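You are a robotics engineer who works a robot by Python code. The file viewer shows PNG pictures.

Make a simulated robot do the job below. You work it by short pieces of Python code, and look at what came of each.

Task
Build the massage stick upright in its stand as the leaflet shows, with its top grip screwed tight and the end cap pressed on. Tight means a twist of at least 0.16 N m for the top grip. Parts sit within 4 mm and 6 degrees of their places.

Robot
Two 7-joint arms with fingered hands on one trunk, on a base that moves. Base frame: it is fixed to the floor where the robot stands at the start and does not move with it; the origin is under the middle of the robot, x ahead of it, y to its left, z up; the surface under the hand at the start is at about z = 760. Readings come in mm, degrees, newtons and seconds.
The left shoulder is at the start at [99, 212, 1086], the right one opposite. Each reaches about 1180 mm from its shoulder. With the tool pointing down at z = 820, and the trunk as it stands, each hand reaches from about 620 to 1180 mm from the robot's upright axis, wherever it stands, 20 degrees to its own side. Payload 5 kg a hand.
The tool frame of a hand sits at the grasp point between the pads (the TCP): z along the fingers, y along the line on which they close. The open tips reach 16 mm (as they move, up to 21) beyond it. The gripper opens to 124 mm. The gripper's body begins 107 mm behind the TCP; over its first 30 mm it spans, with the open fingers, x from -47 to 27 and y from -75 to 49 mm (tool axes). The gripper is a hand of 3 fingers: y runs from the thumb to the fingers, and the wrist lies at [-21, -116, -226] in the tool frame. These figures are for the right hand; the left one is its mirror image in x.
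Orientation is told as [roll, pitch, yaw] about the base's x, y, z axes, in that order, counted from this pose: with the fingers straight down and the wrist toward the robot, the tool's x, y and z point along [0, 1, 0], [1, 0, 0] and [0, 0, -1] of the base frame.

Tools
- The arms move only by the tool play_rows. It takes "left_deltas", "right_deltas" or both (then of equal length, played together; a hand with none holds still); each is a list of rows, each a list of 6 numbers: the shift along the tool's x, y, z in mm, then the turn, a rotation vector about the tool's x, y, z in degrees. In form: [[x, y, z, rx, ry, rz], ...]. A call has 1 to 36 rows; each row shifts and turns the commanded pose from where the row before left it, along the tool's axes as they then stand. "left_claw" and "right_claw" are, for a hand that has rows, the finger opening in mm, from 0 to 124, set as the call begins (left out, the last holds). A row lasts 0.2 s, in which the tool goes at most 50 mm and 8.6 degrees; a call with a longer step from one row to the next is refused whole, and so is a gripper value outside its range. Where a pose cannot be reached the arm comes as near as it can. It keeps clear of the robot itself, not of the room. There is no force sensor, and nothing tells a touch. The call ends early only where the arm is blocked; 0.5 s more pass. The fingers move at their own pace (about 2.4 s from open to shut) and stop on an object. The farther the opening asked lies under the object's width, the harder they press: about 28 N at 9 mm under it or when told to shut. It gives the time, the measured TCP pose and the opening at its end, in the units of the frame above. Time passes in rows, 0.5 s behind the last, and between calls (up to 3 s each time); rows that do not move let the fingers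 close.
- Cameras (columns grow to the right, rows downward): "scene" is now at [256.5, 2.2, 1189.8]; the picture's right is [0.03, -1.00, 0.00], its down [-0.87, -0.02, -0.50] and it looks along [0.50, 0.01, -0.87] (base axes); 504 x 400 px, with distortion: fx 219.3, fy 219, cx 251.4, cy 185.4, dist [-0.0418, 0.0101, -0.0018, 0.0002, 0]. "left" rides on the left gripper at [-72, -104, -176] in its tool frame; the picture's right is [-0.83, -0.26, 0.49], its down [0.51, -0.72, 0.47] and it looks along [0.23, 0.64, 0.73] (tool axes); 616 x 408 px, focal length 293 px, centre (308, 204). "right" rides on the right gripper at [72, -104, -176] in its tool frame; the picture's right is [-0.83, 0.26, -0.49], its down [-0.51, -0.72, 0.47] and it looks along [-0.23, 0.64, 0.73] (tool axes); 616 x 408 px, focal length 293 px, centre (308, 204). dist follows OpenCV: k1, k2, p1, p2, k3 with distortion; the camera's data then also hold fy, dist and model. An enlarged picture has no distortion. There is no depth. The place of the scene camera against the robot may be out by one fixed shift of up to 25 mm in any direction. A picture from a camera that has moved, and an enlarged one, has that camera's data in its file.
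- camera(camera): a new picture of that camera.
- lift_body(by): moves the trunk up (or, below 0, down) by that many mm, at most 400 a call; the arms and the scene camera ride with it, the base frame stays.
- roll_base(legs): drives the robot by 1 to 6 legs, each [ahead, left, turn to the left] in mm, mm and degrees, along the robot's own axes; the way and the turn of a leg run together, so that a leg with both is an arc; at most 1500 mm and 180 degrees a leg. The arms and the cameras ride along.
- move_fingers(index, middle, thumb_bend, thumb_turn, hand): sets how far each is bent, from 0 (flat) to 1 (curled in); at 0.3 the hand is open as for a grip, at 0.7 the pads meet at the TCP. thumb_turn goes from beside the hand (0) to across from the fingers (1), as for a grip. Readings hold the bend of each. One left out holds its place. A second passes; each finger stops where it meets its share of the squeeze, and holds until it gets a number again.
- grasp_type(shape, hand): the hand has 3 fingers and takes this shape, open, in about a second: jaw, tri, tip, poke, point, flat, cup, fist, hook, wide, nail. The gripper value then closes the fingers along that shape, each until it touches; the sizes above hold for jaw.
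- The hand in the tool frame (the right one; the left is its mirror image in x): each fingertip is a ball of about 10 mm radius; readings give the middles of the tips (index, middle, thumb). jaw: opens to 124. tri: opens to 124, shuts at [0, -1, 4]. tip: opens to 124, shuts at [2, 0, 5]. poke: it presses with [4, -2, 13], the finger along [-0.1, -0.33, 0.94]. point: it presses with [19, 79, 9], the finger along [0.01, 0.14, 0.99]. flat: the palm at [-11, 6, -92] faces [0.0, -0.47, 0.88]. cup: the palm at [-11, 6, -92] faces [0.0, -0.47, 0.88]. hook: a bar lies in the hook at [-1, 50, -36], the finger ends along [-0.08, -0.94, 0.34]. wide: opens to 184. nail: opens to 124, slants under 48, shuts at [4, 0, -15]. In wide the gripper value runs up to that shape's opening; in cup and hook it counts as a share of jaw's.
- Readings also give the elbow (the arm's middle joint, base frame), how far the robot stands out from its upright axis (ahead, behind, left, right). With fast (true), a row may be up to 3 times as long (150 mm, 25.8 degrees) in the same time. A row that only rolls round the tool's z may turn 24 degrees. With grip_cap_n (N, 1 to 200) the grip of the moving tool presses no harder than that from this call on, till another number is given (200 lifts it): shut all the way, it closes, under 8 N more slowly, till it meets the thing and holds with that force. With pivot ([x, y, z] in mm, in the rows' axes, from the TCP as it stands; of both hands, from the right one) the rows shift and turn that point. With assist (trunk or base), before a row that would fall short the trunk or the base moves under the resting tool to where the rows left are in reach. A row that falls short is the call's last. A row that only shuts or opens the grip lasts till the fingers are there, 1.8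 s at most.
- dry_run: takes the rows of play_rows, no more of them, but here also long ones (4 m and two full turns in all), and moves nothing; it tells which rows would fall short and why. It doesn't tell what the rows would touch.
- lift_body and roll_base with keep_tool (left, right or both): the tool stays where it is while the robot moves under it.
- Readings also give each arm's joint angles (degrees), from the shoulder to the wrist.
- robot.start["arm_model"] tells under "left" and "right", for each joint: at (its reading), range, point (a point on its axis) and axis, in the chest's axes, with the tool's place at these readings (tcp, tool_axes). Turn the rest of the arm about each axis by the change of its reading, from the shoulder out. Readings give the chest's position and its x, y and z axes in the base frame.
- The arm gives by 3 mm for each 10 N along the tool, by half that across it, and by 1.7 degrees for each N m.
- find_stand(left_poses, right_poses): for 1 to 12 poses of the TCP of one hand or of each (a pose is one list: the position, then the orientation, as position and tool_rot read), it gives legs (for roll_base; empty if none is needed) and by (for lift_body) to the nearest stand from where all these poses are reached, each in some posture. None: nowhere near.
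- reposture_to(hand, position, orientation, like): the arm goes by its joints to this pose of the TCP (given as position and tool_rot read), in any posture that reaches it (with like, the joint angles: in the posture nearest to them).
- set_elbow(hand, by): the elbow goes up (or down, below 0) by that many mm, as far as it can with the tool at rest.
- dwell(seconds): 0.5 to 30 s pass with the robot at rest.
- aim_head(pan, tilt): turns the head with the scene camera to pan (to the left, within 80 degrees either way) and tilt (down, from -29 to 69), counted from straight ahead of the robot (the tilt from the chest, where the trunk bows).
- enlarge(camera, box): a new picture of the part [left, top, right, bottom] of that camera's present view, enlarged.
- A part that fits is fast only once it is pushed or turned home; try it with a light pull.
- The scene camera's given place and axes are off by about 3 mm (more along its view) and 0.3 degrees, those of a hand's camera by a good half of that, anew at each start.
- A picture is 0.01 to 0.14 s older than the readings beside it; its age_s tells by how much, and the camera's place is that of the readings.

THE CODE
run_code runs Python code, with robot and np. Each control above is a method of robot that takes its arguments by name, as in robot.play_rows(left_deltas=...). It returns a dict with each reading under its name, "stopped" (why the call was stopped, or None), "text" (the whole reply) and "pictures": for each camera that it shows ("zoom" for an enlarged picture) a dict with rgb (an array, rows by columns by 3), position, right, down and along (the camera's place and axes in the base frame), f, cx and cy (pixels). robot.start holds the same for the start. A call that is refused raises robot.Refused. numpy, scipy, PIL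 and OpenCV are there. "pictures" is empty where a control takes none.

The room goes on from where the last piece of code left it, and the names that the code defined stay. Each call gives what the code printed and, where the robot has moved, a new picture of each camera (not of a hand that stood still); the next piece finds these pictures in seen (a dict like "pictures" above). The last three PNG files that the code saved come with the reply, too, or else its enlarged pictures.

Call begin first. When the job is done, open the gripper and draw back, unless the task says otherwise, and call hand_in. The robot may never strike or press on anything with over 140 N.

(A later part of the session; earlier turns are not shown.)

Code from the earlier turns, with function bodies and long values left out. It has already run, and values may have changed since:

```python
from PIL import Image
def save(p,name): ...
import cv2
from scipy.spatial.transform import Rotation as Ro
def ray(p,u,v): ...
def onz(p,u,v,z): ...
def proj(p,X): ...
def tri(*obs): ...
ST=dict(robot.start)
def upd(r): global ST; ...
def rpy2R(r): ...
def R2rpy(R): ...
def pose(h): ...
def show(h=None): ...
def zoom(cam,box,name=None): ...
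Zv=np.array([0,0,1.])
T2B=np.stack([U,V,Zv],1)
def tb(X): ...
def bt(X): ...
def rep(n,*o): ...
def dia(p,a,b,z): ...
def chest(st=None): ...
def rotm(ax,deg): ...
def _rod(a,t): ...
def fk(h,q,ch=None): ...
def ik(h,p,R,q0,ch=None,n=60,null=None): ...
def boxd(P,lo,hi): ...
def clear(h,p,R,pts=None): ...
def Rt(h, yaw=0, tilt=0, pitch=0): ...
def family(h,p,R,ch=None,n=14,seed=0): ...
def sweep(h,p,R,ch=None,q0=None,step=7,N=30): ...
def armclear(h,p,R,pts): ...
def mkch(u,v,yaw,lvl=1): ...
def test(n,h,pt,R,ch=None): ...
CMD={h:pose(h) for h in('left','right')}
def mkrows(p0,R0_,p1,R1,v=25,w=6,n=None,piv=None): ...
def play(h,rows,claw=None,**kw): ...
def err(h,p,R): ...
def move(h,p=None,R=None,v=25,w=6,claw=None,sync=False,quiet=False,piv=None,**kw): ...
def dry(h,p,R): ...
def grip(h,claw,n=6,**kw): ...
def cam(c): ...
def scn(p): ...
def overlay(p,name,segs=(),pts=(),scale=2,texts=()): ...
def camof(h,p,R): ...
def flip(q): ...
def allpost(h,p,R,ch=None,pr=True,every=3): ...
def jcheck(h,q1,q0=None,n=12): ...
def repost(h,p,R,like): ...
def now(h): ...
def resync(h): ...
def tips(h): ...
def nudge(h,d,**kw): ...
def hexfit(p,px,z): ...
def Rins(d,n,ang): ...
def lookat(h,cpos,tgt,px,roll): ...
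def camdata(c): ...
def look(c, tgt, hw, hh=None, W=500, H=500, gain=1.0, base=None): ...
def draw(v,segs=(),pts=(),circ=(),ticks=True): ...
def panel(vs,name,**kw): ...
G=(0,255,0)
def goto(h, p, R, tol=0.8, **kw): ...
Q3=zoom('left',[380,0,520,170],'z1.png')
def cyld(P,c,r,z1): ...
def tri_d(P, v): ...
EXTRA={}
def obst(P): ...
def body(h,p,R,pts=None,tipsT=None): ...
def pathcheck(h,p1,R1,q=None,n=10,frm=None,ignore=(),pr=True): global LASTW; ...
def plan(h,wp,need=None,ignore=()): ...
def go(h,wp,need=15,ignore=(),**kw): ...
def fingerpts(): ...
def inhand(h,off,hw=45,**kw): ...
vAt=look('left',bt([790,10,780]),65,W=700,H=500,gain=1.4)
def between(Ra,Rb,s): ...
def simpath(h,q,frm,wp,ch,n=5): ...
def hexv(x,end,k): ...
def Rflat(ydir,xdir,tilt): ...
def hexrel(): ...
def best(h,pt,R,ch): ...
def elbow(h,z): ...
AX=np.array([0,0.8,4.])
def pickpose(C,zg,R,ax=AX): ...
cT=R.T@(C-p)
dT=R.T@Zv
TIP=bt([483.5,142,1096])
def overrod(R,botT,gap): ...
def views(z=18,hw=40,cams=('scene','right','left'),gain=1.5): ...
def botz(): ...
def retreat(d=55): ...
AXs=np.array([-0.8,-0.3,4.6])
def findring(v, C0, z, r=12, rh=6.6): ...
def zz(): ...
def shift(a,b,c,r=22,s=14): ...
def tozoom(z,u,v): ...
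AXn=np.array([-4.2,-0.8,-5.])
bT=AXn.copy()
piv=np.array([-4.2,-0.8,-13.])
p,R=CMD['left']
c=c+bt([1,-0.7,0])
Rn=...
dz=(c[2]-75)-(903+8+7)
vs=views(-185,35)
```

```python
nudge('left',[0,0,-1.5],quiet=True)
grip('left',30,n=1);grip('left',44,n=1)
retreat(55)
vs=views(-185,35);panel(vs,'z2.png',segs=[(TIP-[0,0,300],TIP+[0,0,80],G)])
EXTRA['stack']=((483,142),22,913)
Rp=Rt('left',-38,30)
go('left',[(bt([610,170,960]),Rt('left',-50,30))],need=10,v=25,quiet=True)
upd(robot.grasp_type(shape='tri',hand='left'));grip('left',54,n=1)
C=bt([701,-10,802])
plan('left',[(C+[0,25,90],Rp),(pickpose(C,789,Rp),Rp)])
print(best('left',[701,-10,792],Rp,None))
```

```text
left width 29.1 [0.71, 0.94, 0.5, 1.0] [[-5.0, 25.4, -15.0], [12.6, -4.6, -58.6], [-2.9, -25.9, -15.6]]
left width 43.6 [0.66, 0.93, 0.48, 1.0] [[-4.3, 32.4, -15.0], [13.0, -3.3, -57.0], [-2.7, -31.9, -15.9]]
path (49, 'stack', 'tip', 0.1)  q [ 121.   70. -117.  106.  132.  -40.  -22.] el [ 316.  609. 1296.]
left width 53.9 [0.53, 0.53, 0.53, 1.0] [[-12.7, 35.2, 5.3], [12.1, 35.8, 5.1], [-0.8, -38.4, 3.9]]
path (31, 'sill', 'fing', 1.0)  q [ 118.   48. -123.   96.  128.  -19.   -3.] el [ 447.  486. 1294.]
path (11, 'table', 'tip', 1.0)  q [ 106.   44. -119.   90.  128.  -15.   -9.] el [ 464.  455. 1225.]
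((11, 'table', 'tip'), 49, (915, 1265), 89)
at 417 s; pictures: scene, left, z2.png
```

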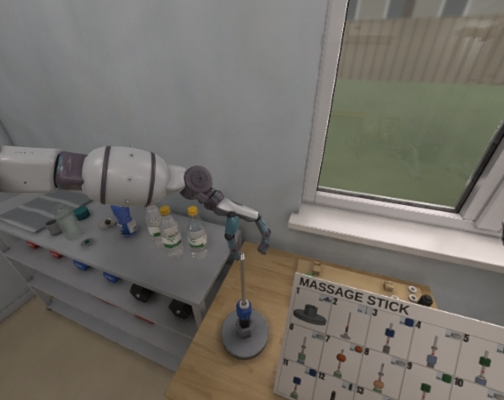

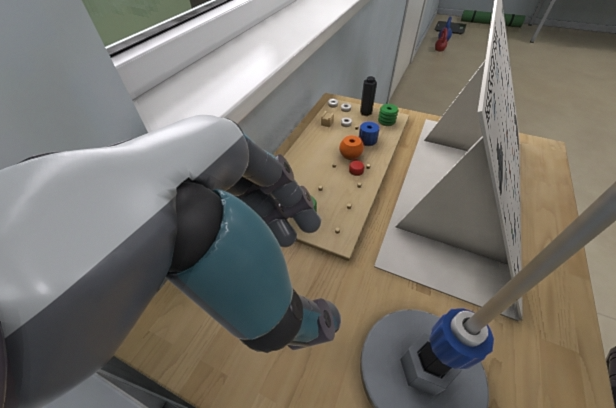

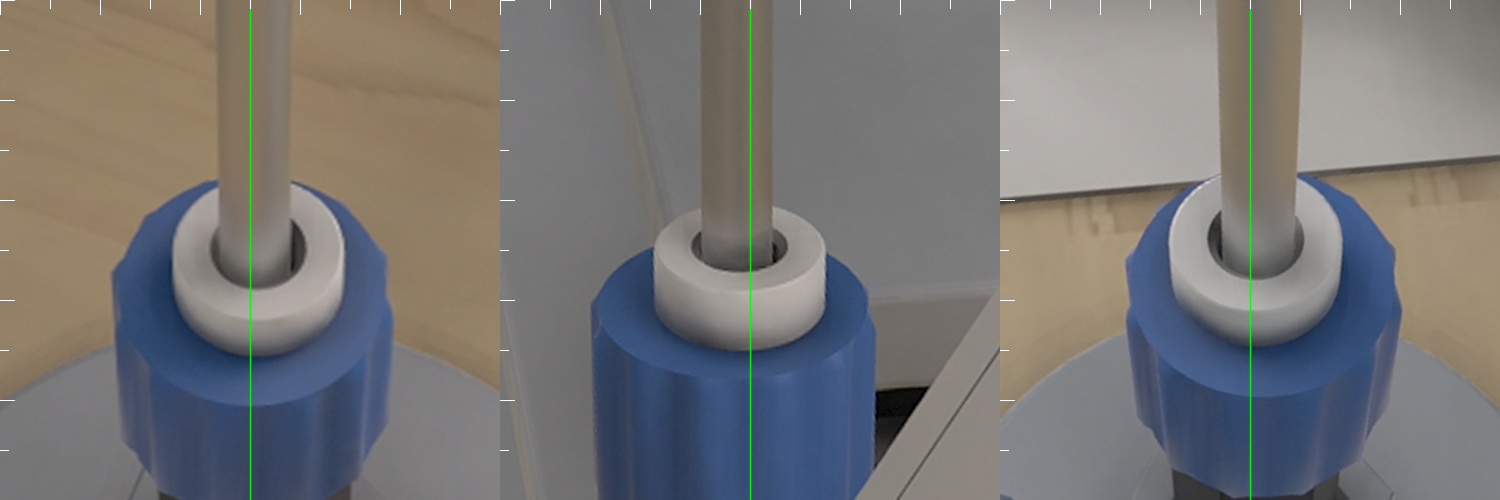

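```python
Rp=Rt('left',-62,27)
go('left',[(C+bt([-20,30,90]),Rp)],need=15,v=25)
L=cam('left')
v=look('left',C,35,gain=1.3);panel([v],'z1.png',circ=[(C,6.5,G),(C,17,G)])
bx=[bt([u_,v_,z_]) for u_ in(748,784) for v_ in(-45,-25) for z_ in(768,792)]
overlay(Q3,'z2.png',pts=[(b,G) for b in bx],scale=1)
panel([vAt],'z3.png',pts=[(b,G) for b in bx])
```

```text
path (60, 'bottles', 'wrist', 0.2)  q [ 112.   47. -113.   89.  136.  -40.  -31.] el [ 456.  474. 1262.]
left tab [680.6  20.1 892.9] err [-0.4  0.   0.9] [ 0.   0.  -0.2] w 54.2 q [ 112.   47. -113.   90.  136.  -40.  -31.] el [ 455.  475. 1262.]
at 419 s; pictures: scene, left, z1.png, z2.png, z3.png
```

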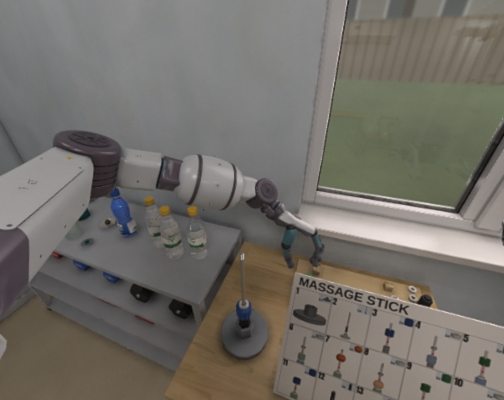

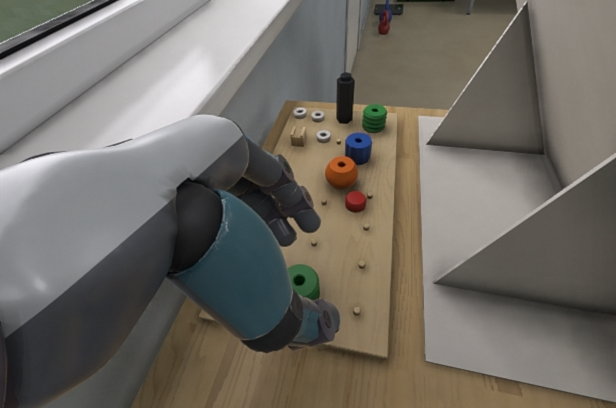

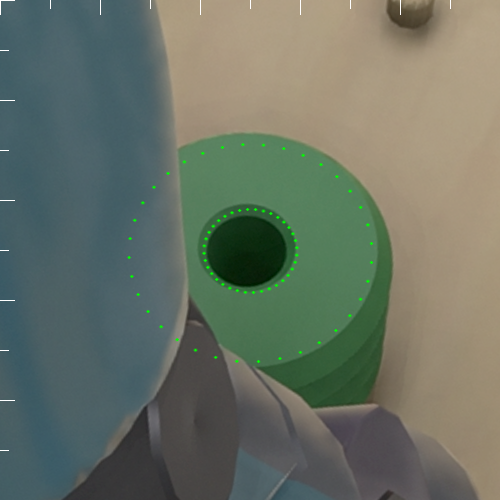

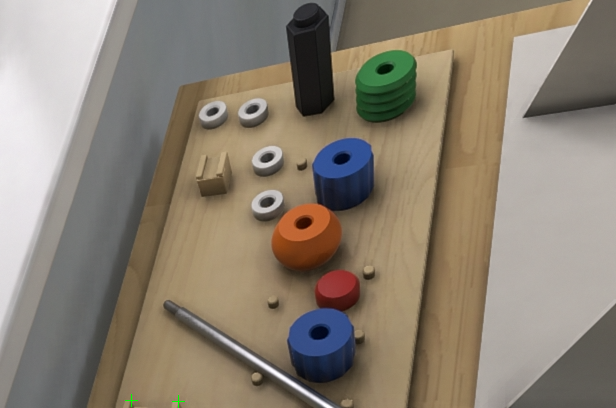

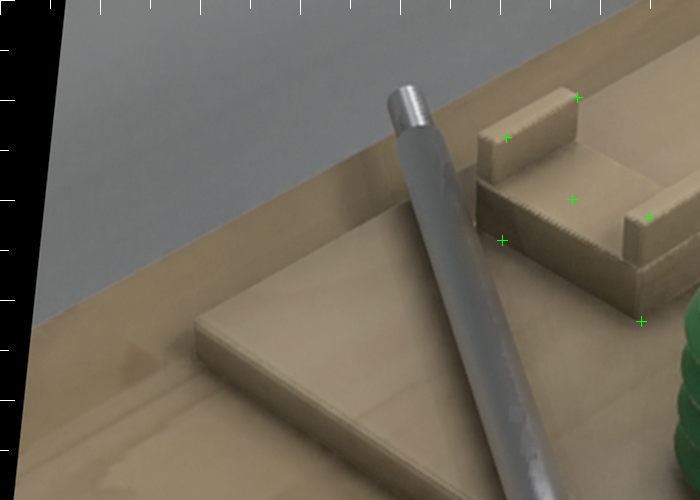

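```python
PARTS={'g1':((701.3,-10,802),20.5),'or':((684,-191,803),24),'b2':((666.5,-248,802),20.5),'g2':((648.5,-332,802),20.5),'cap':((659,-150,784),15),'grip':((700.6,-347.6,856),15),'w2':((728,-287,778),12),'w3':((749,-345,778),12),'w4':((784.3,-352.5,778),12)}
PEGS=[(638.3,-7),(638.3,-61),(638.4,-116),(638.5,-170),(698.7,-81.5),(698.8,-147.5),(699,-215),(699,-283)]
def trayd(P,skip=()):
    o={k:cyld(P,c[:2],r,c[2]) for k,(c,r) in PARTS.items() if k not in skip}
    o['peg']=np.min([cyld(P,c,4.5,777) for c in PEGS],0)
    o['crad']=np.minimum(boxd(P,[745,-46,760],[788,-21,793]),boxd(P,[754,-283,760],[778,-259,799]))
    o['tray']=boxd(P,[606,-382,760],[804,36,768])
    return o
def cloud(shape,w,h='left'):
    P=[];y=w/2+9.5
    def cyl(x0,x1,yy,z,r):
        for x in np.linspace(x0,x1,4):
            for t in np.linspace(0,6.28,12):P.append([x,yy+r*np.cos(t),z+r*np.sin(t)])
    def ball(c,r):
        for a in np.linspace(0,6.28,10):
            for e in(-60,-30,0,30,60,90):P.append(np.array(c)+r*np.array([np.cos(a)*np.cos(np.radians(e)),np.sin(a)*np.cos(np.radians(e)),np.sin(np.radians(e))]))
    if shape in('tri','jaw','tip'):
        xi={'tri':-12,'jaw':-8,'tip':-2}[shape]
        ball([xi,y,5],10);cyl(xi-10,xi+11,y+10,-11,9.5);cyl(-22,3,y*.7+27,-43,11.5)
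        ball([0,-y-1,3.5],10.5);cyl(-13,13,-y-13,-20,11.5);cyl(-11,11,-y-19,-50,14)
        if shape!='tip':
            xm={'tri':12.5,'jaw':16}[shape];ball([xm,y,5],10);cyl(xm-9,xm+11,y+20,-6,9.5);cyl(5,29,y*.7+42,-40,11.5)
        else: cyl(4,25,42,-38,11.5);cyl(4,24,4,-39,10)
    else:
        ball([-4.5,y,-14.5],9.5);cyl(-16,6,y+21,-19,9.5);cyl(-22,3,y*.5+42,-45,11.5)
        ball([-3,-y-1,-16.3],10.5);cyl(-16,10,-y-27,-25,11.5);cyl(-12,10,-y-27,-55,14);cyl(4,25,42,-38,11.5);cyl(4,24,4,-39,10)
    P=np.array(P,float)
    if h=='right':P[:,0]*=-1
    return P
def traycheck(h,shape,w,p,R,skip=(),lifts=(0,10,25)):
    P=cloud(shape,w,h)@R.T+p;best_={}
    for dz in lifts:
        for k,d in trayd((P+[0,0,dz])@T2B,skip).items(): best_[k]=min(best_.get(k,99),round(float(d.min()),1))
    return sorted((d,k) for k,d in best_.items())[:3]
C=onz(v,247,249,802);print(tb(C))
TIPS=False
for yaw in(-70,-62,-55,-10,0,10):
    for tilt in(27,32):
        R=Rt('left',yaw,tilt);p=pickpose(C,789,R);print(yaw,tilt,traycheck('left','tri',52,p,R,['g1']),[c for c in clear('left',p,R) if c[1]!='table'][:2])
TIPS=True
```

```text
[701.4 -10.  802. ]
-70 27 [(0.6, 'crad'), (4.4, 'tray'), (25.7, 'peg')] [(7, 'sill', 'flange'), (34, 'wall', 'wrist')]
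-70 32 [(0.0, 'crad'), (3.5, 'tray'), (26.1, 'peg')] [(-10, 'sill', 'flange'), (19, 'wall', 'wrist')]
-62 27 [(0.0, 'crad'), (4.4, 'tray'), (26.7, 'peg')] [(19, 'sill', 'flange'), (57, 'wall', 'wrist')]
-62 32 [(0.0, 'crad'), (3.5, 'tray'), (27.5, 'peg')] [(5, 'sill', 'flange'), (43, 'wall', 'wrist')]
-55 27 [(0.0, 'crad'), (4.4, 'tray'), (28.9, 'peg')] [(32, 'sill', 'flange'), (78, 'wall', 'wrist')]
-55 32 [(0.0, 'crad'), (3.5, 'tray'), (29.3, 'peg')] [(20, 'sill', 'flange'), (65, 'wall', 'wrist')]
-10 27 [(1.3, 'crad'), (4.4, 'tray'), (15.2, 'peg')] [(36, 'leaf', 'cam'), (60, 'sill', 'knuckle')]
-10 32 [(1.4, 'crad'), (3.5, 'tray'), (15.1, 'peg')] [(40, 'leaf', 'cam'), (60, 'sill', 'knuckle')]
0 27 [(0.3, 'crad'), (4.4, 'tray'), (14.6, 'peg')] [(32, 'leaf', 'cam'), (51, 'rod', 'wrist')]
0 32 [(0.3, 'crad'), (3.5, 'tray'), (14.7, 'peg')] [(33, 'leaf', 'cam'), (50, 'stack', 'wrist')]
10 27 [(1.3, 'crad'), (4.4, 'tray'), (16.8, 'peg')] [(16, 'leaf', 'wrist'), (35, 'rod', 'wrist')]
10 32 [(1.6, 'crad'), (3.5, 'tray'), (16.5, 'peg')] [(27, 'rod', 'wrist'), (30, 'leaf', 'wrist')]
at 419 s; pictures: none, as the robot has not moved
```

```python
def findtop(v,C0,z,rh=6.7,ri=5.6,rng=4):
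    # dark hole in a lighter top face
    g=cv2.GaussianBlur(v['rgb'].max(2).astype('float32'),(0,0),1.0)
    t=np.linspace(0,2*np.pi,60,endpoint=False);e=np.stack([np.cos(t),np.sin(t),0*t],1)
    def samp(P):
        m=proj(v,P).astype('float32');return cv2.remap(g,m[None,:,0],m[None,:,1],cv2.INTER_LINEAR)[0]
    b=None
    for dx in np.arange(-rng,rng+.01,.25):
        for dy in np.arange(-rng,rng+.01,.25):
            c=np.array([C0[0]+dx,C0[1]+dy,z]);s=np.clip(samp(c+e*(rh+.7))-samp(c+e*(ri-.8)-[0,0,1]),-10,40).mean()+.5*np.clip(samp(c+e*(rh+.4))-samp(c+e*(rh-.4)),-10,20).mean()
            if b is None or s>b[0]:b=(s,c)
    return b[1]
R=Rt('left',-84,8);p=pickpose(C,787,R);print(traycheck('left','tri',54,p,R,['g1']))
go('left',[(p+[0,0,45],R),(p,R)],need=3,v=12)
grip('left',0,n=2,grip_cap_n=8);grip('left',None,n=1)
nudge('left',[0,0,5],v=3,quiet=True);nudge('left',[-26,4,0],v=9,quiet=True);nudge('left',[0,0,-5.5],v=3)
grip('left',44,n=1);grip('left',54,n=1)
nudge('left',[0,0,45],v=15,quiet=True)
C=C+bt([-26,4,0]);Rp=Rt('left',-48,33)
go('left',[(pickpose(C,789,Rp)+[0,0,45],Rp)],need=10)
v=look('left',C,35,gain=1.3);C=findtop(v,C,802);print(tb(C));panel([v],'z1.png',circ=[(C,6.7,G),(C,18,G)])
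print(traycheck('left','tri',54,pickpose(C,789,Rp),Rp,['g1']))
```

```text
[(6.4, 'tray'), (16.1, 'crad'), (17.2, 'peg')]
path (56, 'sill', 'knuckle', 0.3)  q [ 109.   39. -113.   85.  126.  -40.  -49.] el [ 486.  420. 1245.]
path (13, 'table', 'tip', 1.0)  q [ 105.   38. -112.   82.  126.  -38.  -52.] el [ 487.  410. 1217.]
left tab [701.6  -9.4 834.9] err [-0.2 -0.4 -1.1] [ 0.1  0.  -0.1] w 54.2 q [ 109.   39. -113.   85.  126.  -40.  -49.] el [ 488.  420. 1246.]
left tab [701.5  -7.8 791.3] err [-0.6  1.2  0.3] [0.1 0.1 0. ] w 54.2 q [ 105.   38. -112.   82.  126.  -39.  -52.] el [ 485.  411. 1216.]
left width 34.7 [0.6, 0.6, 0.59, 1.0] [[-12.3, 26.3, 5.1], [12.5, 25.2, 5.3], [0.4, -27.4, 3.1]]
left width 34.7 [0.6, 0.6, 0.59, 1.0] [[-12.3, 26.3, 5.1], [12.5, 25.2, 5.3], [0.4, -27.4, 3.1]]
left tab [675.4  -4.2 790.2] err [-0.6  0.8 -0.3] [0.1 0.1 0. ] w 33.6 q [ 106.   40. -114.   87.  124.  -36.  -50.] el [ 482.  424. 1224.]
left width 43.9 [0.57, 0.57, 0.57, 1.0] [[-11.4, 31.1, 3.9], [12.0, 30.9, 3.4], [-0.3, -33.2, 3.0]]
left width 52.7 [0.53, 0.53, 0.55, 1.0] [[-13.0, 37.2, 4.0], [12.2, 36.0, 3.5], [-0.3, -37.0, 3.9]]
path (24, 'bottles', 'fore', 1.0)  q [ 107.   46. -114.   91.  137.  -27.  -22.] el [ 454.  472. 1231.]
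left tab [676.   -3.4 837.5] err [-0.6  0.4  0.1] [-0.   0.  -0.1] w 52.7 q [ 107.   46. -114.   90.  137.  -27.  -22.] el [ 454.  470. 1232.]
[676.6  -8.4 802. ]
[(3.4, 'tray'), (5.0, 'crad'), (18.2, 'peg')]
at 432 s; pictures: scene, left, z1.png
```

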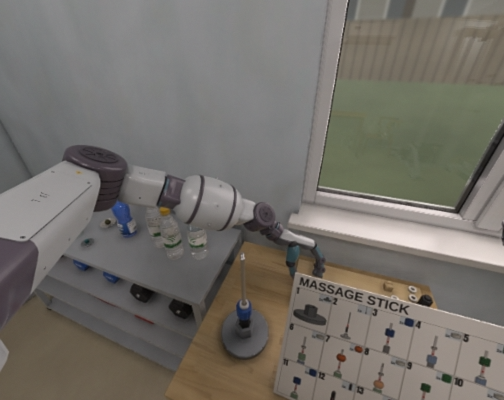

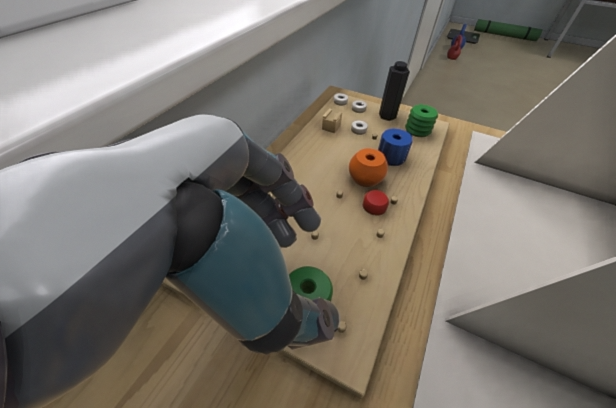

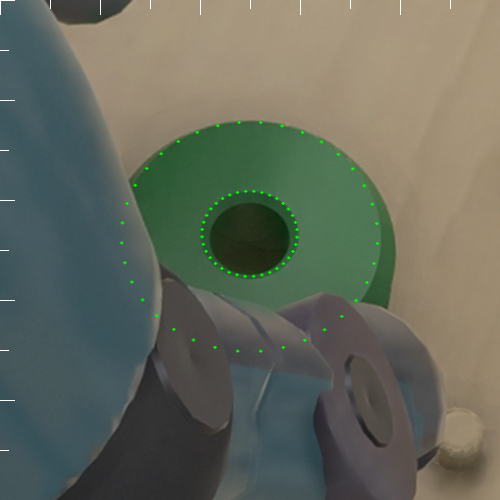

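```python
def pick_roller(C,Rp,zg=789,w=None,cap=8,rad=18):
    global cT,dT,bT
    pg=pickpose(C,zg,Rp)
    goto('left',pg+[0,0,20],Rp,v=12,quiet=True)
    move('left',CMD['left'][0]-[0,0,20],v=7);print(tips('left')-tb(C));now('left')
    grip('left',0,n=2,grip_cap_n=cap);grip('left',None,n=2)
    v1=look('left',C-[0,0,10],40,gain=1.5);C1=findtop(v1,C,C[2]);i1=draw(v1,circ=[(C1,6.7,G),(C1,rad,G)])
    p,R=pose('left');cT=R.T@(C1-p);dT=R.T@Zv;bT=cT-dT*34
    nudge('left',[0,0,20],v=7,quiet=True);upd(robot.dwell(seconds=2));print(ST['left_width'],ST['left_fingertips'])
    p,R=pose('left');v2=look('left',p+R@cT-[0,0,10],40,gain=1.5);i2=draw(v2,circ=[(p+R@cT,6.7,G),(p+R@cT,rad,G)])
    Image.fromarray(np.hstack([i1,i2])).save('z1.png')
pick_roller(C,Rp)
```

```text
left tab [679.7  -7.3 792.6] err [ 1.5 -0.2  0.4] [ 0.1 -0.1 -0.3] w 52.6 q [ 101.   44. -112.   86.  137.  -27.  -26.] el [ 458.  459. 1196.]
[[ 18.2 -35.3  -5.7]
 [ 33.3 -20.1 -19. ]
 [-23.3  27.1 -12.5]]
clear [(6, 'bottles', 'fore'), (12, 'table', 'tip'), (53, 'sill', 'knuckle')] elz 1196.2
left width 32.6 [0.59, 0.6, 0.59, 1.0] [[-11.8, 27.2, 4.6], [11.6, 26.2, 5.3], [-0.3, -26.7, 2.8]]
left width 33.2 [0.59, 0.6, 0.6, 1.0] [[-11.8, 27.2, 4.6], [12.7, 26.3, 3.5], [0.1, -26.7, 3.6]]
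33.2 [[-11.8, 27.2, 4.6], [12.7, 26.3, 3.5], [1.3, -27.5, 4.4]]
at 439 s; pictures: scene, left, z1.png
```

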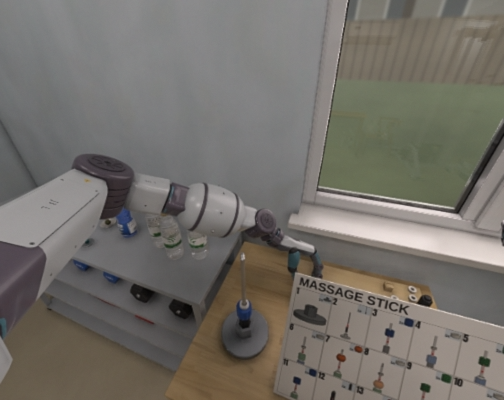

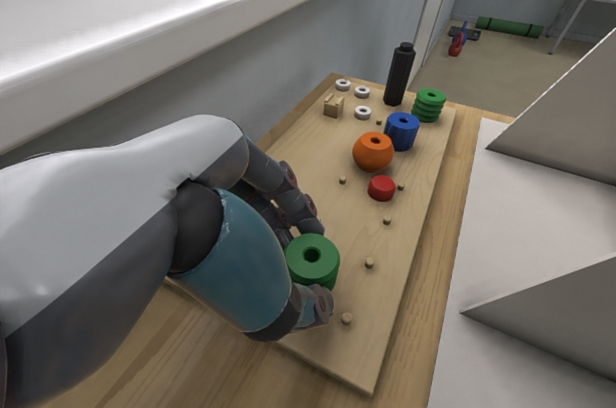

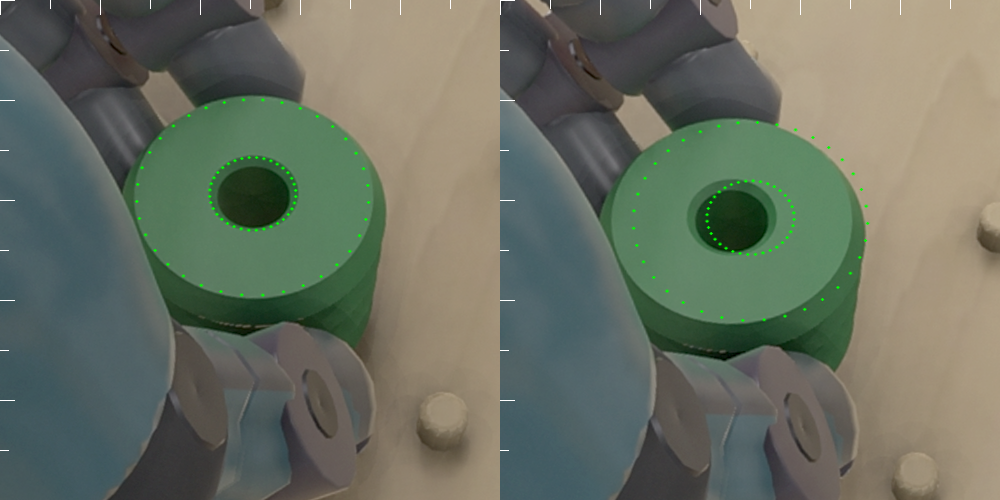

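```python
def toolfromcam(h,pic):
    c=camof(h,np.zeros(3),np.eye(3));A_=np.stack([c['right'],c['down'],c['along']],1);B_=np.stack([pic['right'],pic['down'],pic['along']],1)
    R=Ro.from_matrix(B_@A_.T).as_matrix();return np.array(pic['position'])-R@c['position'],R
L=cam('left');p,R=toolfromcam('left',L);print(p,pose('left')[0])
bT=AX-dT*21
Rr_=Rt('left',-48,30)
wp=[(bt([660,0,900]),Rp),(bt([600,110,1130]),Rr_),(overrod(Rr_,bT,20),Rr_)]
go('left',wp,need=5,ignore=[('rod','tip')],v=28,quiet=True);now('left')
vs=views(25,45);panel(vs,'z1.png',segs=[(TIP-[0,0,50],TIP+[0,0,80],G)])
```

```text
[671.8  95.3 811.6] [670.3  94.9 810.9]
path (16, 'bottles', 'fore', 0.1)  q [ 114.   49. -117.   97.  135.  -27.  -16.] el [ 442.  492. 1276.]
path (77, 'leaf', 'tip', 0.5)  q [ 142.   67. -121.  113.  130.  -45.   -2.] el [ 315.  600. 1371.]
path (116, 'leaf', 'tip', 0.5)  q [ 149.   82. -123.  129.  121.  -49.    7.] el [ 217.  655. 1327.]
clear [(27, 'rod', 'tip'), (128, 'leaf', 'tip'), (205, 'stack', 'tip')] elz 1322.0
at 445 s; pictures: scene, left, z1.png
```

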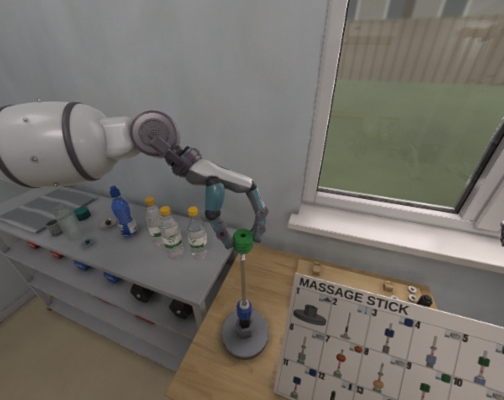

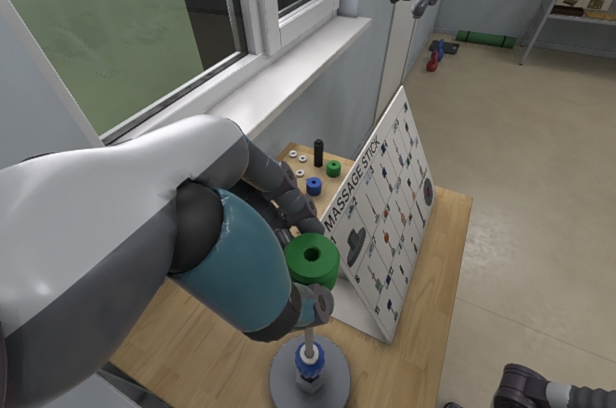

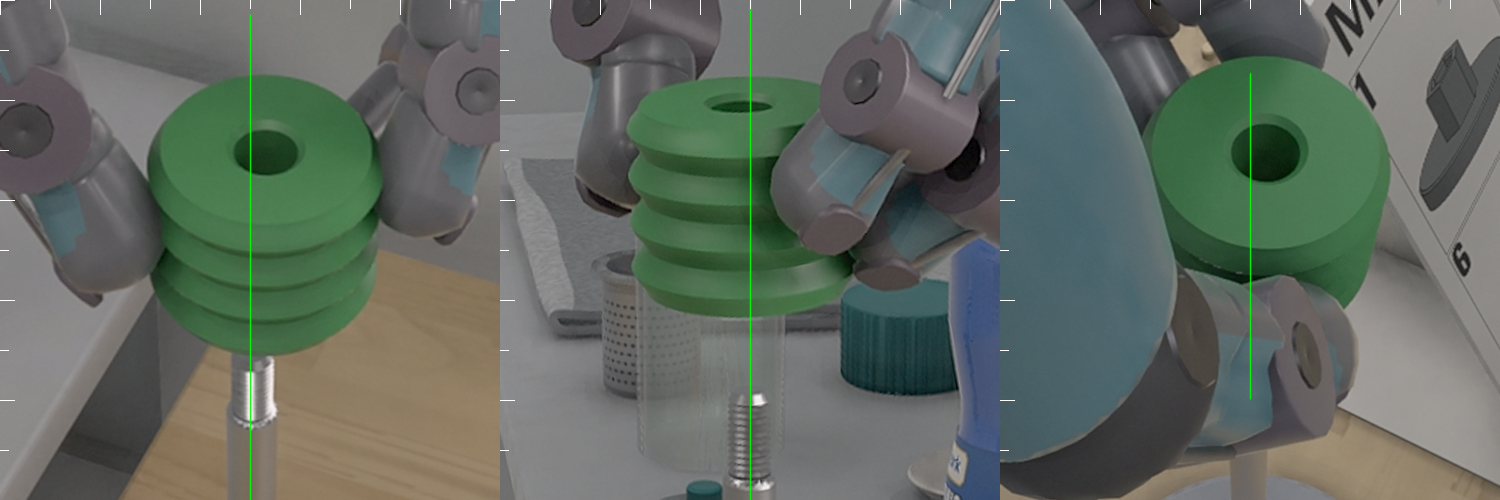

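```python
def solve2(vs,px):
    A_=np.array([v['right'][:2] for v in vs]);b=np.array([x/v['scale'] for v,x in zip(vs,px)])
    return np.r_[np.linalg.lstsq(A_,b,rcond=None)[0],0]
def fix(h,vs,bot,lean,H=34,bT_=None,dz=0):
    # bot: px offset of the part's foot from the rod's tip; lean: px offset of its top from its foot
    d=solve2(vs,bot);l=solve2(vs,lean);p,R=CMD[h];b=bT if bT_ is None else bT_
    ax=np.cross(l/H+Zv,Zv);ang=np.degrees(np.linalg.norm(ax))
    Rn=rotm(ax,ang)@R if ang>.05 else R
    print('shift',tb(-d),'turn',round(ang,1))
    move(h,p+R@b-Rn@b-d+[0,0,dz],Rn,v=6,w=3,quiet=True)
fix('left',vs[:2],[12,-4],[1,-7],dz=-10)
vs=views(15,40,cams=('scene','right'));panel(vs,'z1.png',segs=[(TIP-[0,0,50],TIP+[0,0,80],G)])
nudge('left',[0,0,-38],v=4)
vs=views(-5,45);panel(vs,'z2.png',segs=[(TIP-[0,0,50],TIP+[0,0,80],G)])
```

```text
shift [1.1 2.8 0. ] turn 2.7
left tab [ 485.2  146.7 1091.4] err [-0.6 -0.  -1. ] [ 0.1 -0.4 -0.1] w 32.6 q [ 138.   82. -120.  128.  121.  -46.    3.] el [ 218.  653. 1314.]
at 449 s; pictures: scene, left, z1.png, z2.png
```

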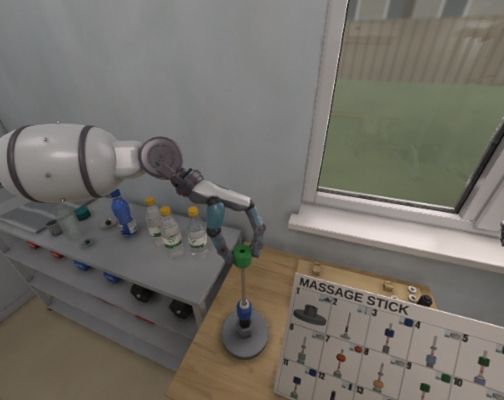

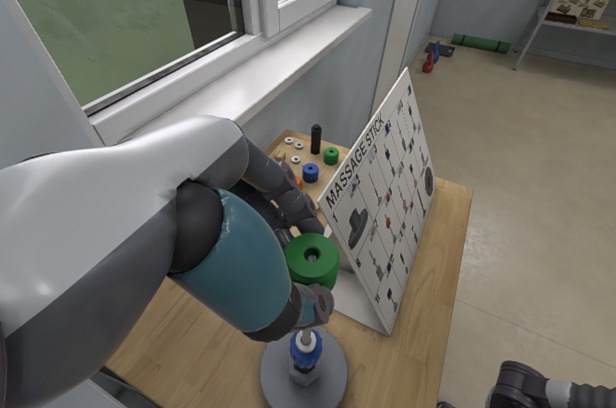

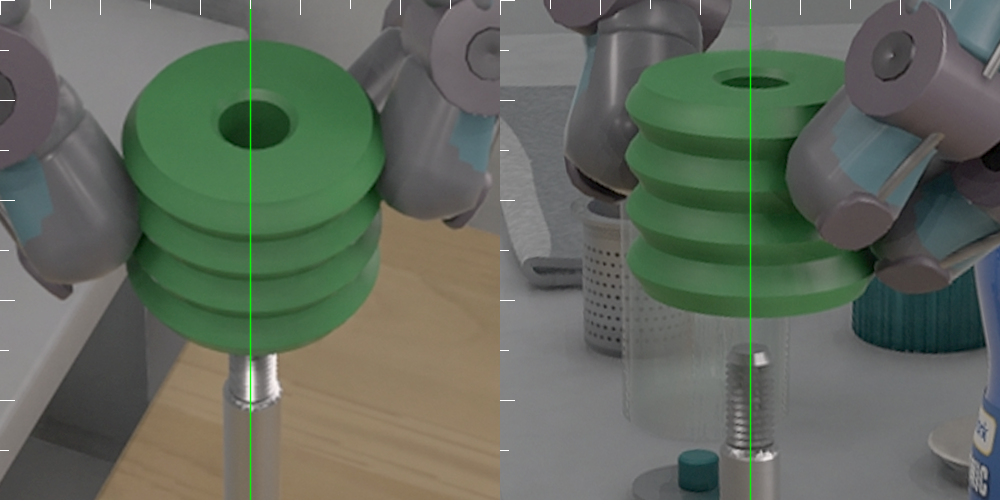

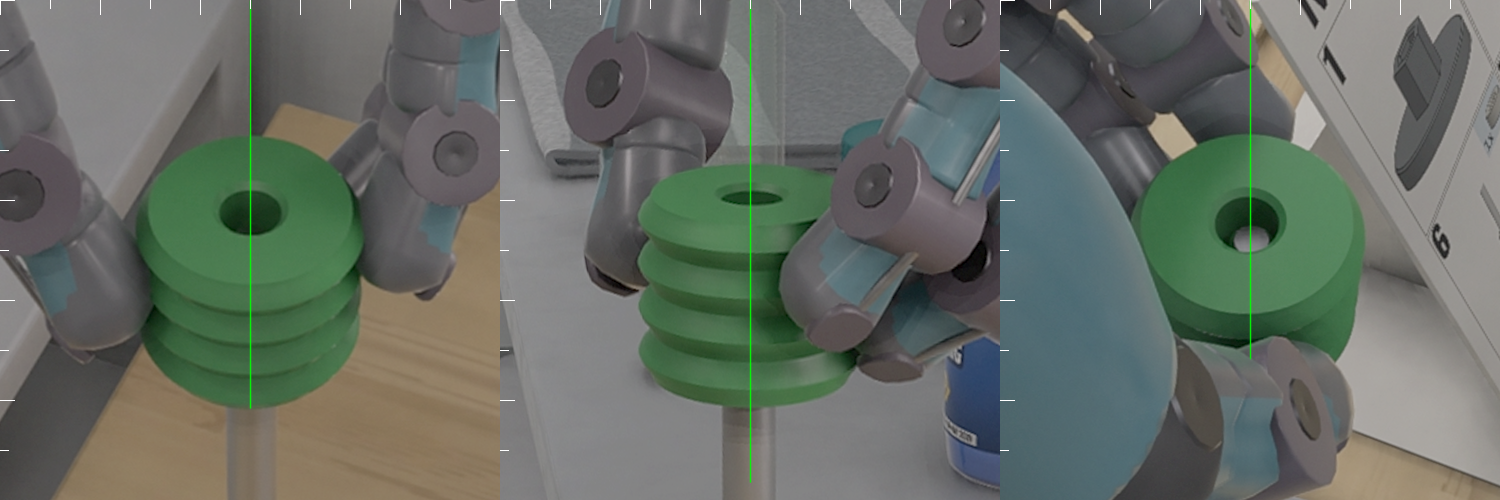

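```python
def slide(seat,gap=2.5):
    dz=botz()-(seat+gap);p,R=CMD['left']
    go('left',[(p-[0,0,dz],R)],need=10,ignore=['rod','stack'],v=9);print(ST['left_width'])
slide(913)
vs=views(913-1096+12,45,cams=('scene','right'));i0=np.hstack([draw(v) for v in vs])
grip('left',42,n=1);grip('left',62,n=1)
retreat(55)
vs=views(913-1096+12,45,cams=('scene','right'));Image.fromarray(np.hstack([i0]+[draw(v) for v in vs])).save('z1.png')
EXTRA['stack']=((483,142),22,947);PARTS.pop('g1')
```

```text
path (68, 'leaf', 'fing', 0.7)  q [ 125.   78. -127.  124.  120.  -31.  -10.] el [ 257.  642. 1293.]
left tab [483.6 145.3 938.2] err [-1.9 -1.6 -1.7] [-0.1 -0.3 -0.1] w 32.6 q [ 121.   78. -122.  124.  118.  -32.   -9.] el [ 253.  644. 1286.]
32.6
left width 40.4 [0.56, 0.57, 0.57, 1.0] [[-12.2, 30.8, 5.2], [13.5, 29.6, 5.0], [1.7, -31.0, 4.3]]
left width 59.7 [0.5, 0.5, 0.52, 1.0] [[-12.3, 40.5, 4.4], [12.4, 40.1, 4.9], [0.2, -40.4, 4.5]]
at 456 s; pictures: scene, left, z1.png
```

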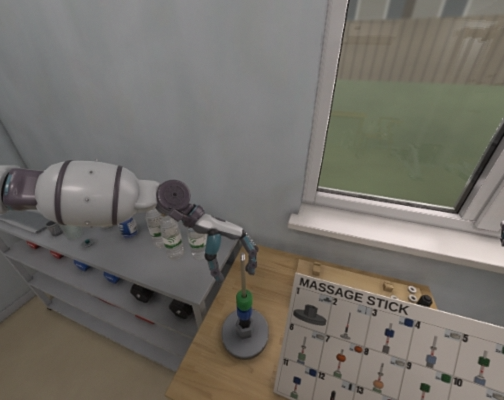

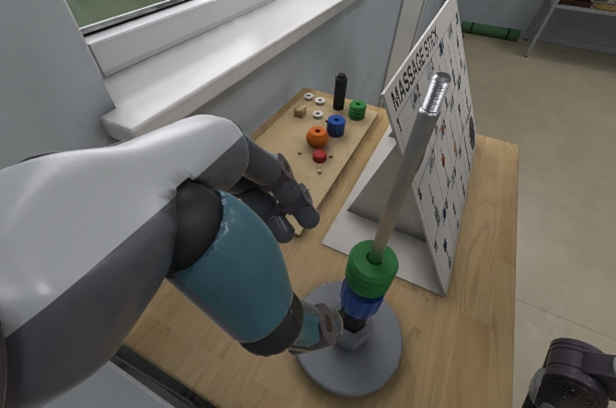

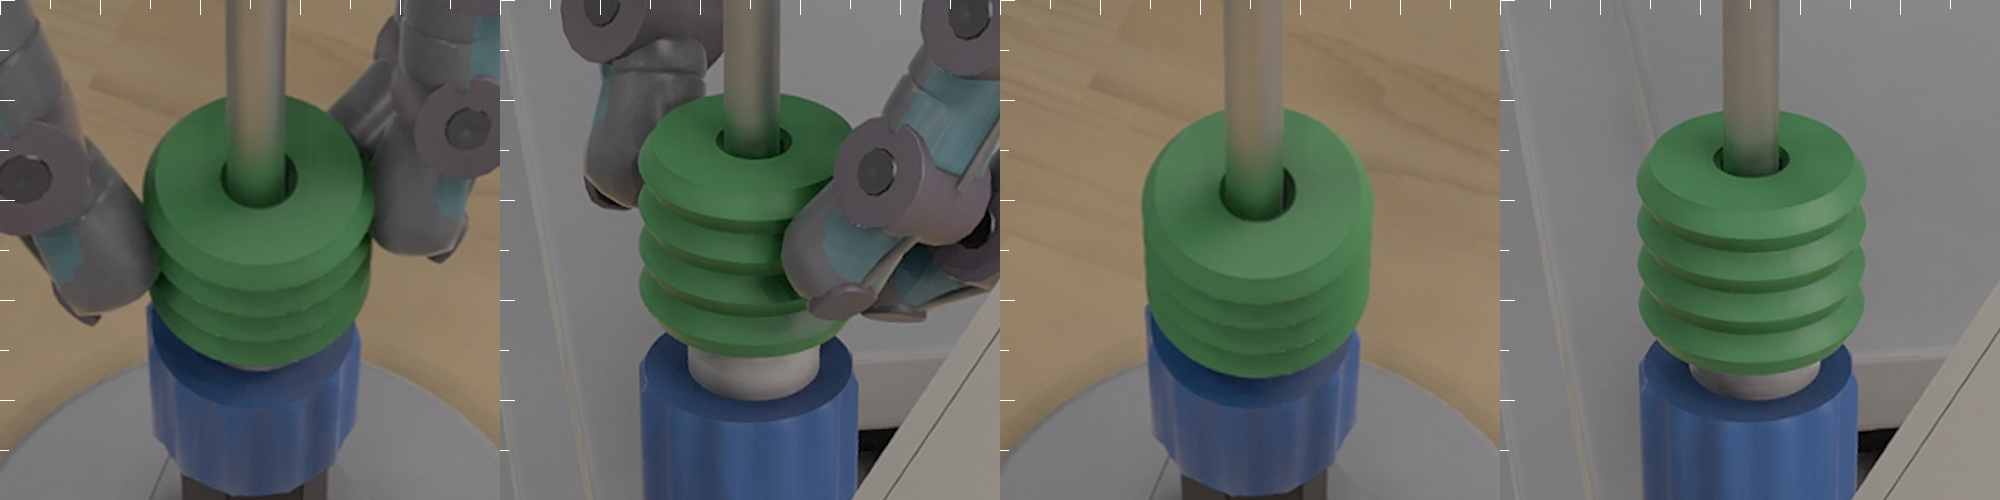

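```python
TIPS=False
def survey(h,name,shape,w,yaws,tilts=(0,),ax=None,z=768.3):
    C=bt(PARTS[name][0]);ax=np.array(AXn if ax is None else ax)*[(1 if h=='left' else -1),1,1]
    for tilt in tilts:
      for yaw in yaws:
        R=Rt(h,yaw,tilt);p=pickpose(C,z,R,ax);t=[a for a in traycheck(h,shape,w,p,R,[name,'tray']) if a[1]!='tray'][:2];c=[c for c in clear(h,p,R) if c[1]!='table'][:1]
        if t[0][0]>1: print(name,shape,yaw,tilt,t,c)
for n in('w2','w3','w4'): survey('left',n,'nail',33,range(-130,10,5))
survey('left','w2','tip',31,range(-130,10,10),ax=AXs,z=779.5)
TIPS=True
```

```text
w3 nail -130 0 [(6.1, 'grip'), (6.5, 'crad')] [(-30, 'wall', 'wrist')]
w3 nail -125 0 [(3.4, 'crad'), (10.2, 'grip')] [(-24, 'wall', 'wrist')]
w3 nail -120 0 [(1.3, 'crad'), (14.3, 'grip')] [(-18, 'wall', 'wrist')]
w4 nail -130 0 [(11.6, 'w3'), (34.5, 'grip')] [(-65, 'wall', 'wrist')]
w4 nail -125 0 [(13.8, 'w3'), (33.2, 'crad')] [(-59, 'wall', 'wrist')]
w4 nail -120 0 [(16.0, 'w3'), (28.5, 'crad')] [(-53, 'wall', 'wrist')]
w4 nail -115 0 [(18.2, 'w3'), (23.3, 'crad')] [(-46, 'wall', 'wrist')]
w4 nail -110 0 [(17.9, 'crad'), (20.3, 'w3')] [(-38, 'wall', 'wrist')]
w4 nail -105 0 [(12.5, 'crad'), (22.5, 'w3')] [(-30, 'wall', 'wrist')]
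w4 nail -100 0 [(7.7, 'crad'), (22.8, 'w3')] [(-25, 'sill', 'hand')]
w4 nail -95 0 [(5.5, 'crad'), (20.8, 'w3')] [(-21, 'sill', 'hand')]
w4 nail -90 0 [(6.3, 'crad'), (18.7, 'w3')] [(-17, 'sill', 'hand')]
w4 nail -85 0 [(6.8, 'crad'), (16.6, 'w3')] [(-14, 'sill', 'hand')]
w4 nail -80 0 [(6.3, 'crad'), (14.5, 'w3')] [(-10, 'sill', 'hand')]
w4 nail -75 0 [(6.0, 'crad'), (12.4, 'w3')] [(-9, 'sill', 'hand')]
w4 nail -70 0 [(5.2, 'crad'), (10.3, 'w3')] [(-7, 'sill', 'hand')]
w4 nail -65 0 [(6.2, 'crad'), (8.3, 'w3')] [(-6, 'sill', 'hand')]
w4 nail -60 0 [(6.4, 'w3'), (7.6, 'crad')] [(-4, 'sill', 'hand')]
w4 nail -55 0 [(4.6, 'w3'), (9.6, 'crad')] [(-2, 'sill', 'hand')]
w4 nail -50 0 [(2.3, 'w3'), (11.9, 'crad')] [(-1, 'sill', 'hand')]
w2 tip -80 0 [(1.3, 'grip'), (12.7, 'w3')] [(47, 'sill', 'knuckle')]
w2 tip -70 0 [(10.4, 'grip'), (13.0, 'b2')] [(43, 'sill', 'knuckle')]
w2 tip -60 0 [(6.2, 'b2'), (10.8, 'peg')] [(40, 'sill', 'knuckle')]
w2 tip -50 0 [(2.4, 'b2'), (7.1, 'peg')] [(37, 'sill', 'knuckle')]
w2 tip -40 0 [(3.1, 'b2'), (3.6, 'peg')] [(36, 'sill', 'knuckle')]
at 456 s; pictures: none, as the robot has not moved
```

```python
go('left',[(bt([620,130,1000]),Rt('left',-60,15))],need=10,v=28,quiet=True)
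upd(robot.grasp_type(shape='tip',hand='left'));grip('left',32,n=1)
elbow('left',1400)
Rp=Rt('left',-68,5);C=bt(PARTS['w2'][0])
pg=pickpose(C,780.5,Rp,AXs)
wp=[(bt([700,-100,980]),Rp),(pg+bt([-3,15,75]),Rp),(pg+[0,0,20],Rp)]
go('left',wp,need=15,v=25);now('left')
v=look('left',C+[0,0,5],40,W=600,H=600,gain=1.2);C=findring(v,C,778);print(tb(C));panel([v],'z1.png',circ=[(C,12,G),(C,6.6,G)])
```

```text
path (40, 'stack', 'tip', 0.1)  q [ 126.   66. -116.  111.  115.  -42.  -16.] el [ 344.  589. 1324.]
left width 30.3 [0.59, 0.93, 0.6, 1.0] [[-2.1, 25.4, 5.0], [12.2, -4.5, -57.4], [-0.9, -27.7, 3.5]]
elbow [ 353.9  566.2 1397.2] [ 143.   60. -139.  111.  129.  -32.  -25.]
path (87, 'rod', 'cam', 0.3)  q [ 135.   28. -133.   96.  128.  -22.  -18.] el [ 494.  346. 1430.]
path (36, 'sill', 'fing', 1.0)  q [ 120.    8. -131.   74.  129.  -19.  -16.] el [ 535.  172. 1325.]
path (30, 'table', 'tip', 1.0)  q [ 114.    6. -130.   68.  129.  -19.  -19.] el [ 535.  151. 1275.]
left tab [ 697.2 -100.3  979.2] err [-2.7 -0.7 -0.8] [ 0.1 -0.  -0.1] w 33.1 q [ 130.   32. -124.   97.  114.  -28.   -9.] el [ 497.  374. 1389.]
left tab [ 724.4 -274.1  859.8] err [-1.5 -2.5 -0.2] [ 0.2  0.  -0.3] w 33.1 q [ 114.   12. -120.   74.  110.  -26.   -6.] el [ 543.  204. 1280.]
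left tab [ 726.7 -287.4  803.6] err [-2.4 -1.  -1.4] [ 0.1  0.1 -0.1] w 33.1 q [ 109.    9. -119.   68.  110.  -25.   -9.] el [ 535.  178. 1237.]
clear [(28, 'table', 'tip'), (34, 'sill', 'knuckle'), (69, 'leaf', 'cam')] elz 1236.6
[ 729.2 -289.   778. ]
at 469 s; pictures: scene, left, z1.png
```

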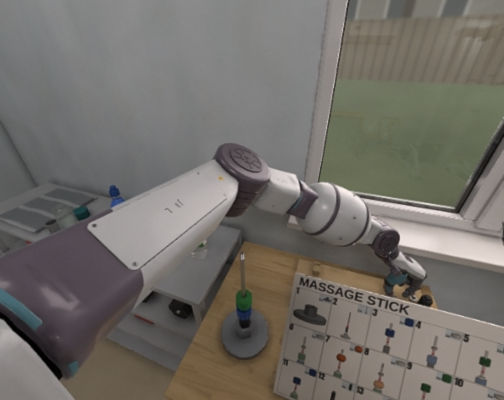

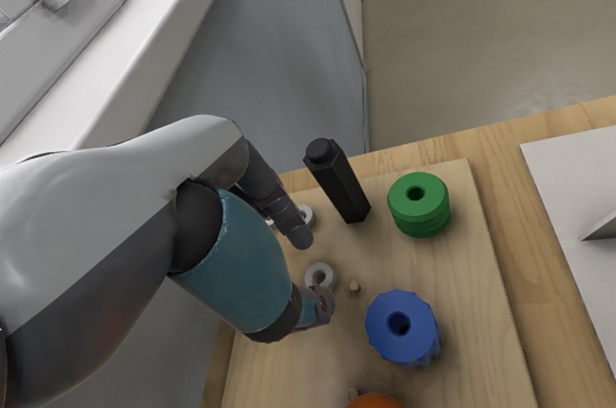

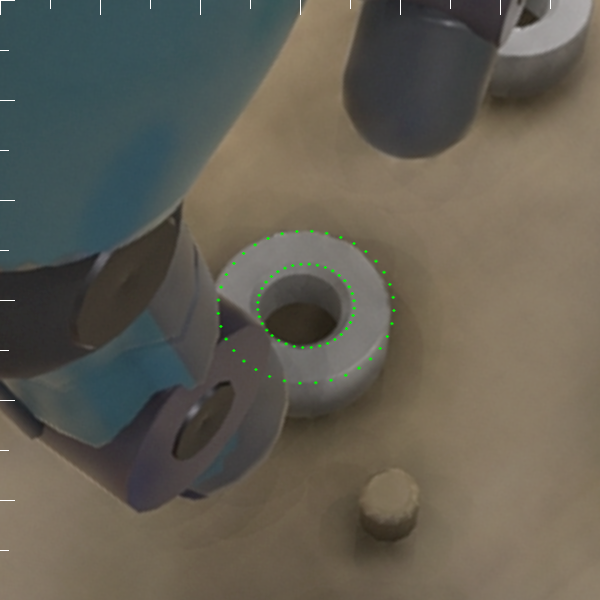

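```python
def gotocam(h,p,pic,**kw):
    pm,Rm=toolfromcam(h,pic);return move(h,CMD[h][0]+(p-pm),**kw)
def tip_pick(h,C,Rp,pic):
    ax=AXs*[(1 if h=='left' else -1),1,1]
    gotocam(h,pickpose(C,780.2,Rp,ax),pic,v=5);print(tips(h)-tb(C))
    grip(h,0,n=4,grip_cap_n=4);grip(h,None,n=2)
    nudge(h,[0,0,12],v=4,quiet=True);print('width',ST[h+'_width'])
    if ST[h+'_width']<14: raise RuntimeError('no spacer')
L=cam('left');C=onz(v,302,310,778)
tip_pick('left',C,Rp,L)
BOX=[270,215,370,335];z0,_=zz()
p,R=CMD['left'];R2=Rt('left',-88,5)
go('left',[(p+bt([2,48,0]),R2),(p+bt([3,145,0]),R2)],need=8,v=15,w=4);print(ST['left_width'])
nudge('left',[0,0,-11.5],v=4,quiet=True)
z1,_=zz()
grip('left',26,n=1);grip('left',34,n=1)
nudge('left',[0,0,35],v=12)
upd(robot.grasp_type(shape='nail',hand='left'));grip('left',35,n=2)
C=C+bt([3,145,0]);PARTS.pop('w2')
v=look('left',C,40,W=600,H=408,gain=1.2)
C=findring(v,C,778);print(tb(C));Image.fromarray(np.hstack([z0['rgb'][:,120:480],z1['rgb'][:,120:480],draw(v,circ=[(C,12,G),(C,6.6,G)])])).save('z1.png')
```

```text
left tab [ 730.  -287.8  786.9] err [-2.4 -0.9  1.2] [-0.   0.  -0.2] w 33.4 q [ 107.    9. -118.   66.  110.  -25.  -11.] el [ 533.  176. 1218.]
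[[  7.8 -23.2   3.7]
 [ 15.3  10.8  65. ]
 [ -9.5  24.9   5.7]]
left width 17.0 [0.63, 0.97, 0.64, 1.0] [[-1.9, 19.6, 4.6], [11.9, -3.6, -65.0], [-0.9, -19.9, 4.3]]
left width 17.3 [0.63, 0.98, 0.64, 1.0] [[-1.9, 19.6, 4.6], [11.7, -3.5, -65.0], [-0.9, -19.9, 4.3]]
width 16.3
path (22, 'table', 'tip', 0.1)  q [ 101.   14. -104.   62.  119.  -42.  -46.] el [ 527.  213. 1176.]
path (22, 'table', 'tip', 0.1)  q [ 101.   24. -104.   70.  119.  -43.  -49.] el [ 519.  300. 1183.]
left tab [ 731.5 -238.5  798.5] err [-3.   0.3  0.8] [-0.1 -0.1 -0.1] w 0.3 q [ 100.   14. -104.   62.  118.  -42.  -46.] el [ 526.  214. 1175.]
left tab [ 733.7 -141.4  796.1] err [-1.9  0.6 -1.6] [-0.1 -0.1  0. ] w 0.3 q [ 101.   24. -104.   70.  118.  -43.  -49.] el [ 518.  304. 1183.]
0.3
left width 28.4 [0.6, 0.93, 0.61, 1.0] [[-1.9, 24.2, 4.2], [12.1, -4.0, -57.3], [-0.3, -23.9, 5.1]]
left width 34.3 [0.58, 0.93, 0.59, 1.0] [[-1.0, 26.9, 4.8], [12.1, -4.0, -57.3], [-0.6, -28.0, 2.9]]
left tab [ 733.7 -142.9  820.7] err [-1.6 -0.9 -0.5] [ 0.  -0.1  0. ] w 34.4 q [ 103.   25. -104.   72.  118.  -43.  -47.] el [ 520.  306. 1196.]
left width 35.3 [0.7, 0.93, 0.5, 1.0] [[-4.6, 27.4, -14.7], [12.9, -4.7, -57.6], [-1.6, -27.2, -15.3]]
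[ 728.1 -142.7  778. ]
at 485 s; pictures: scene, left, z1.png
```

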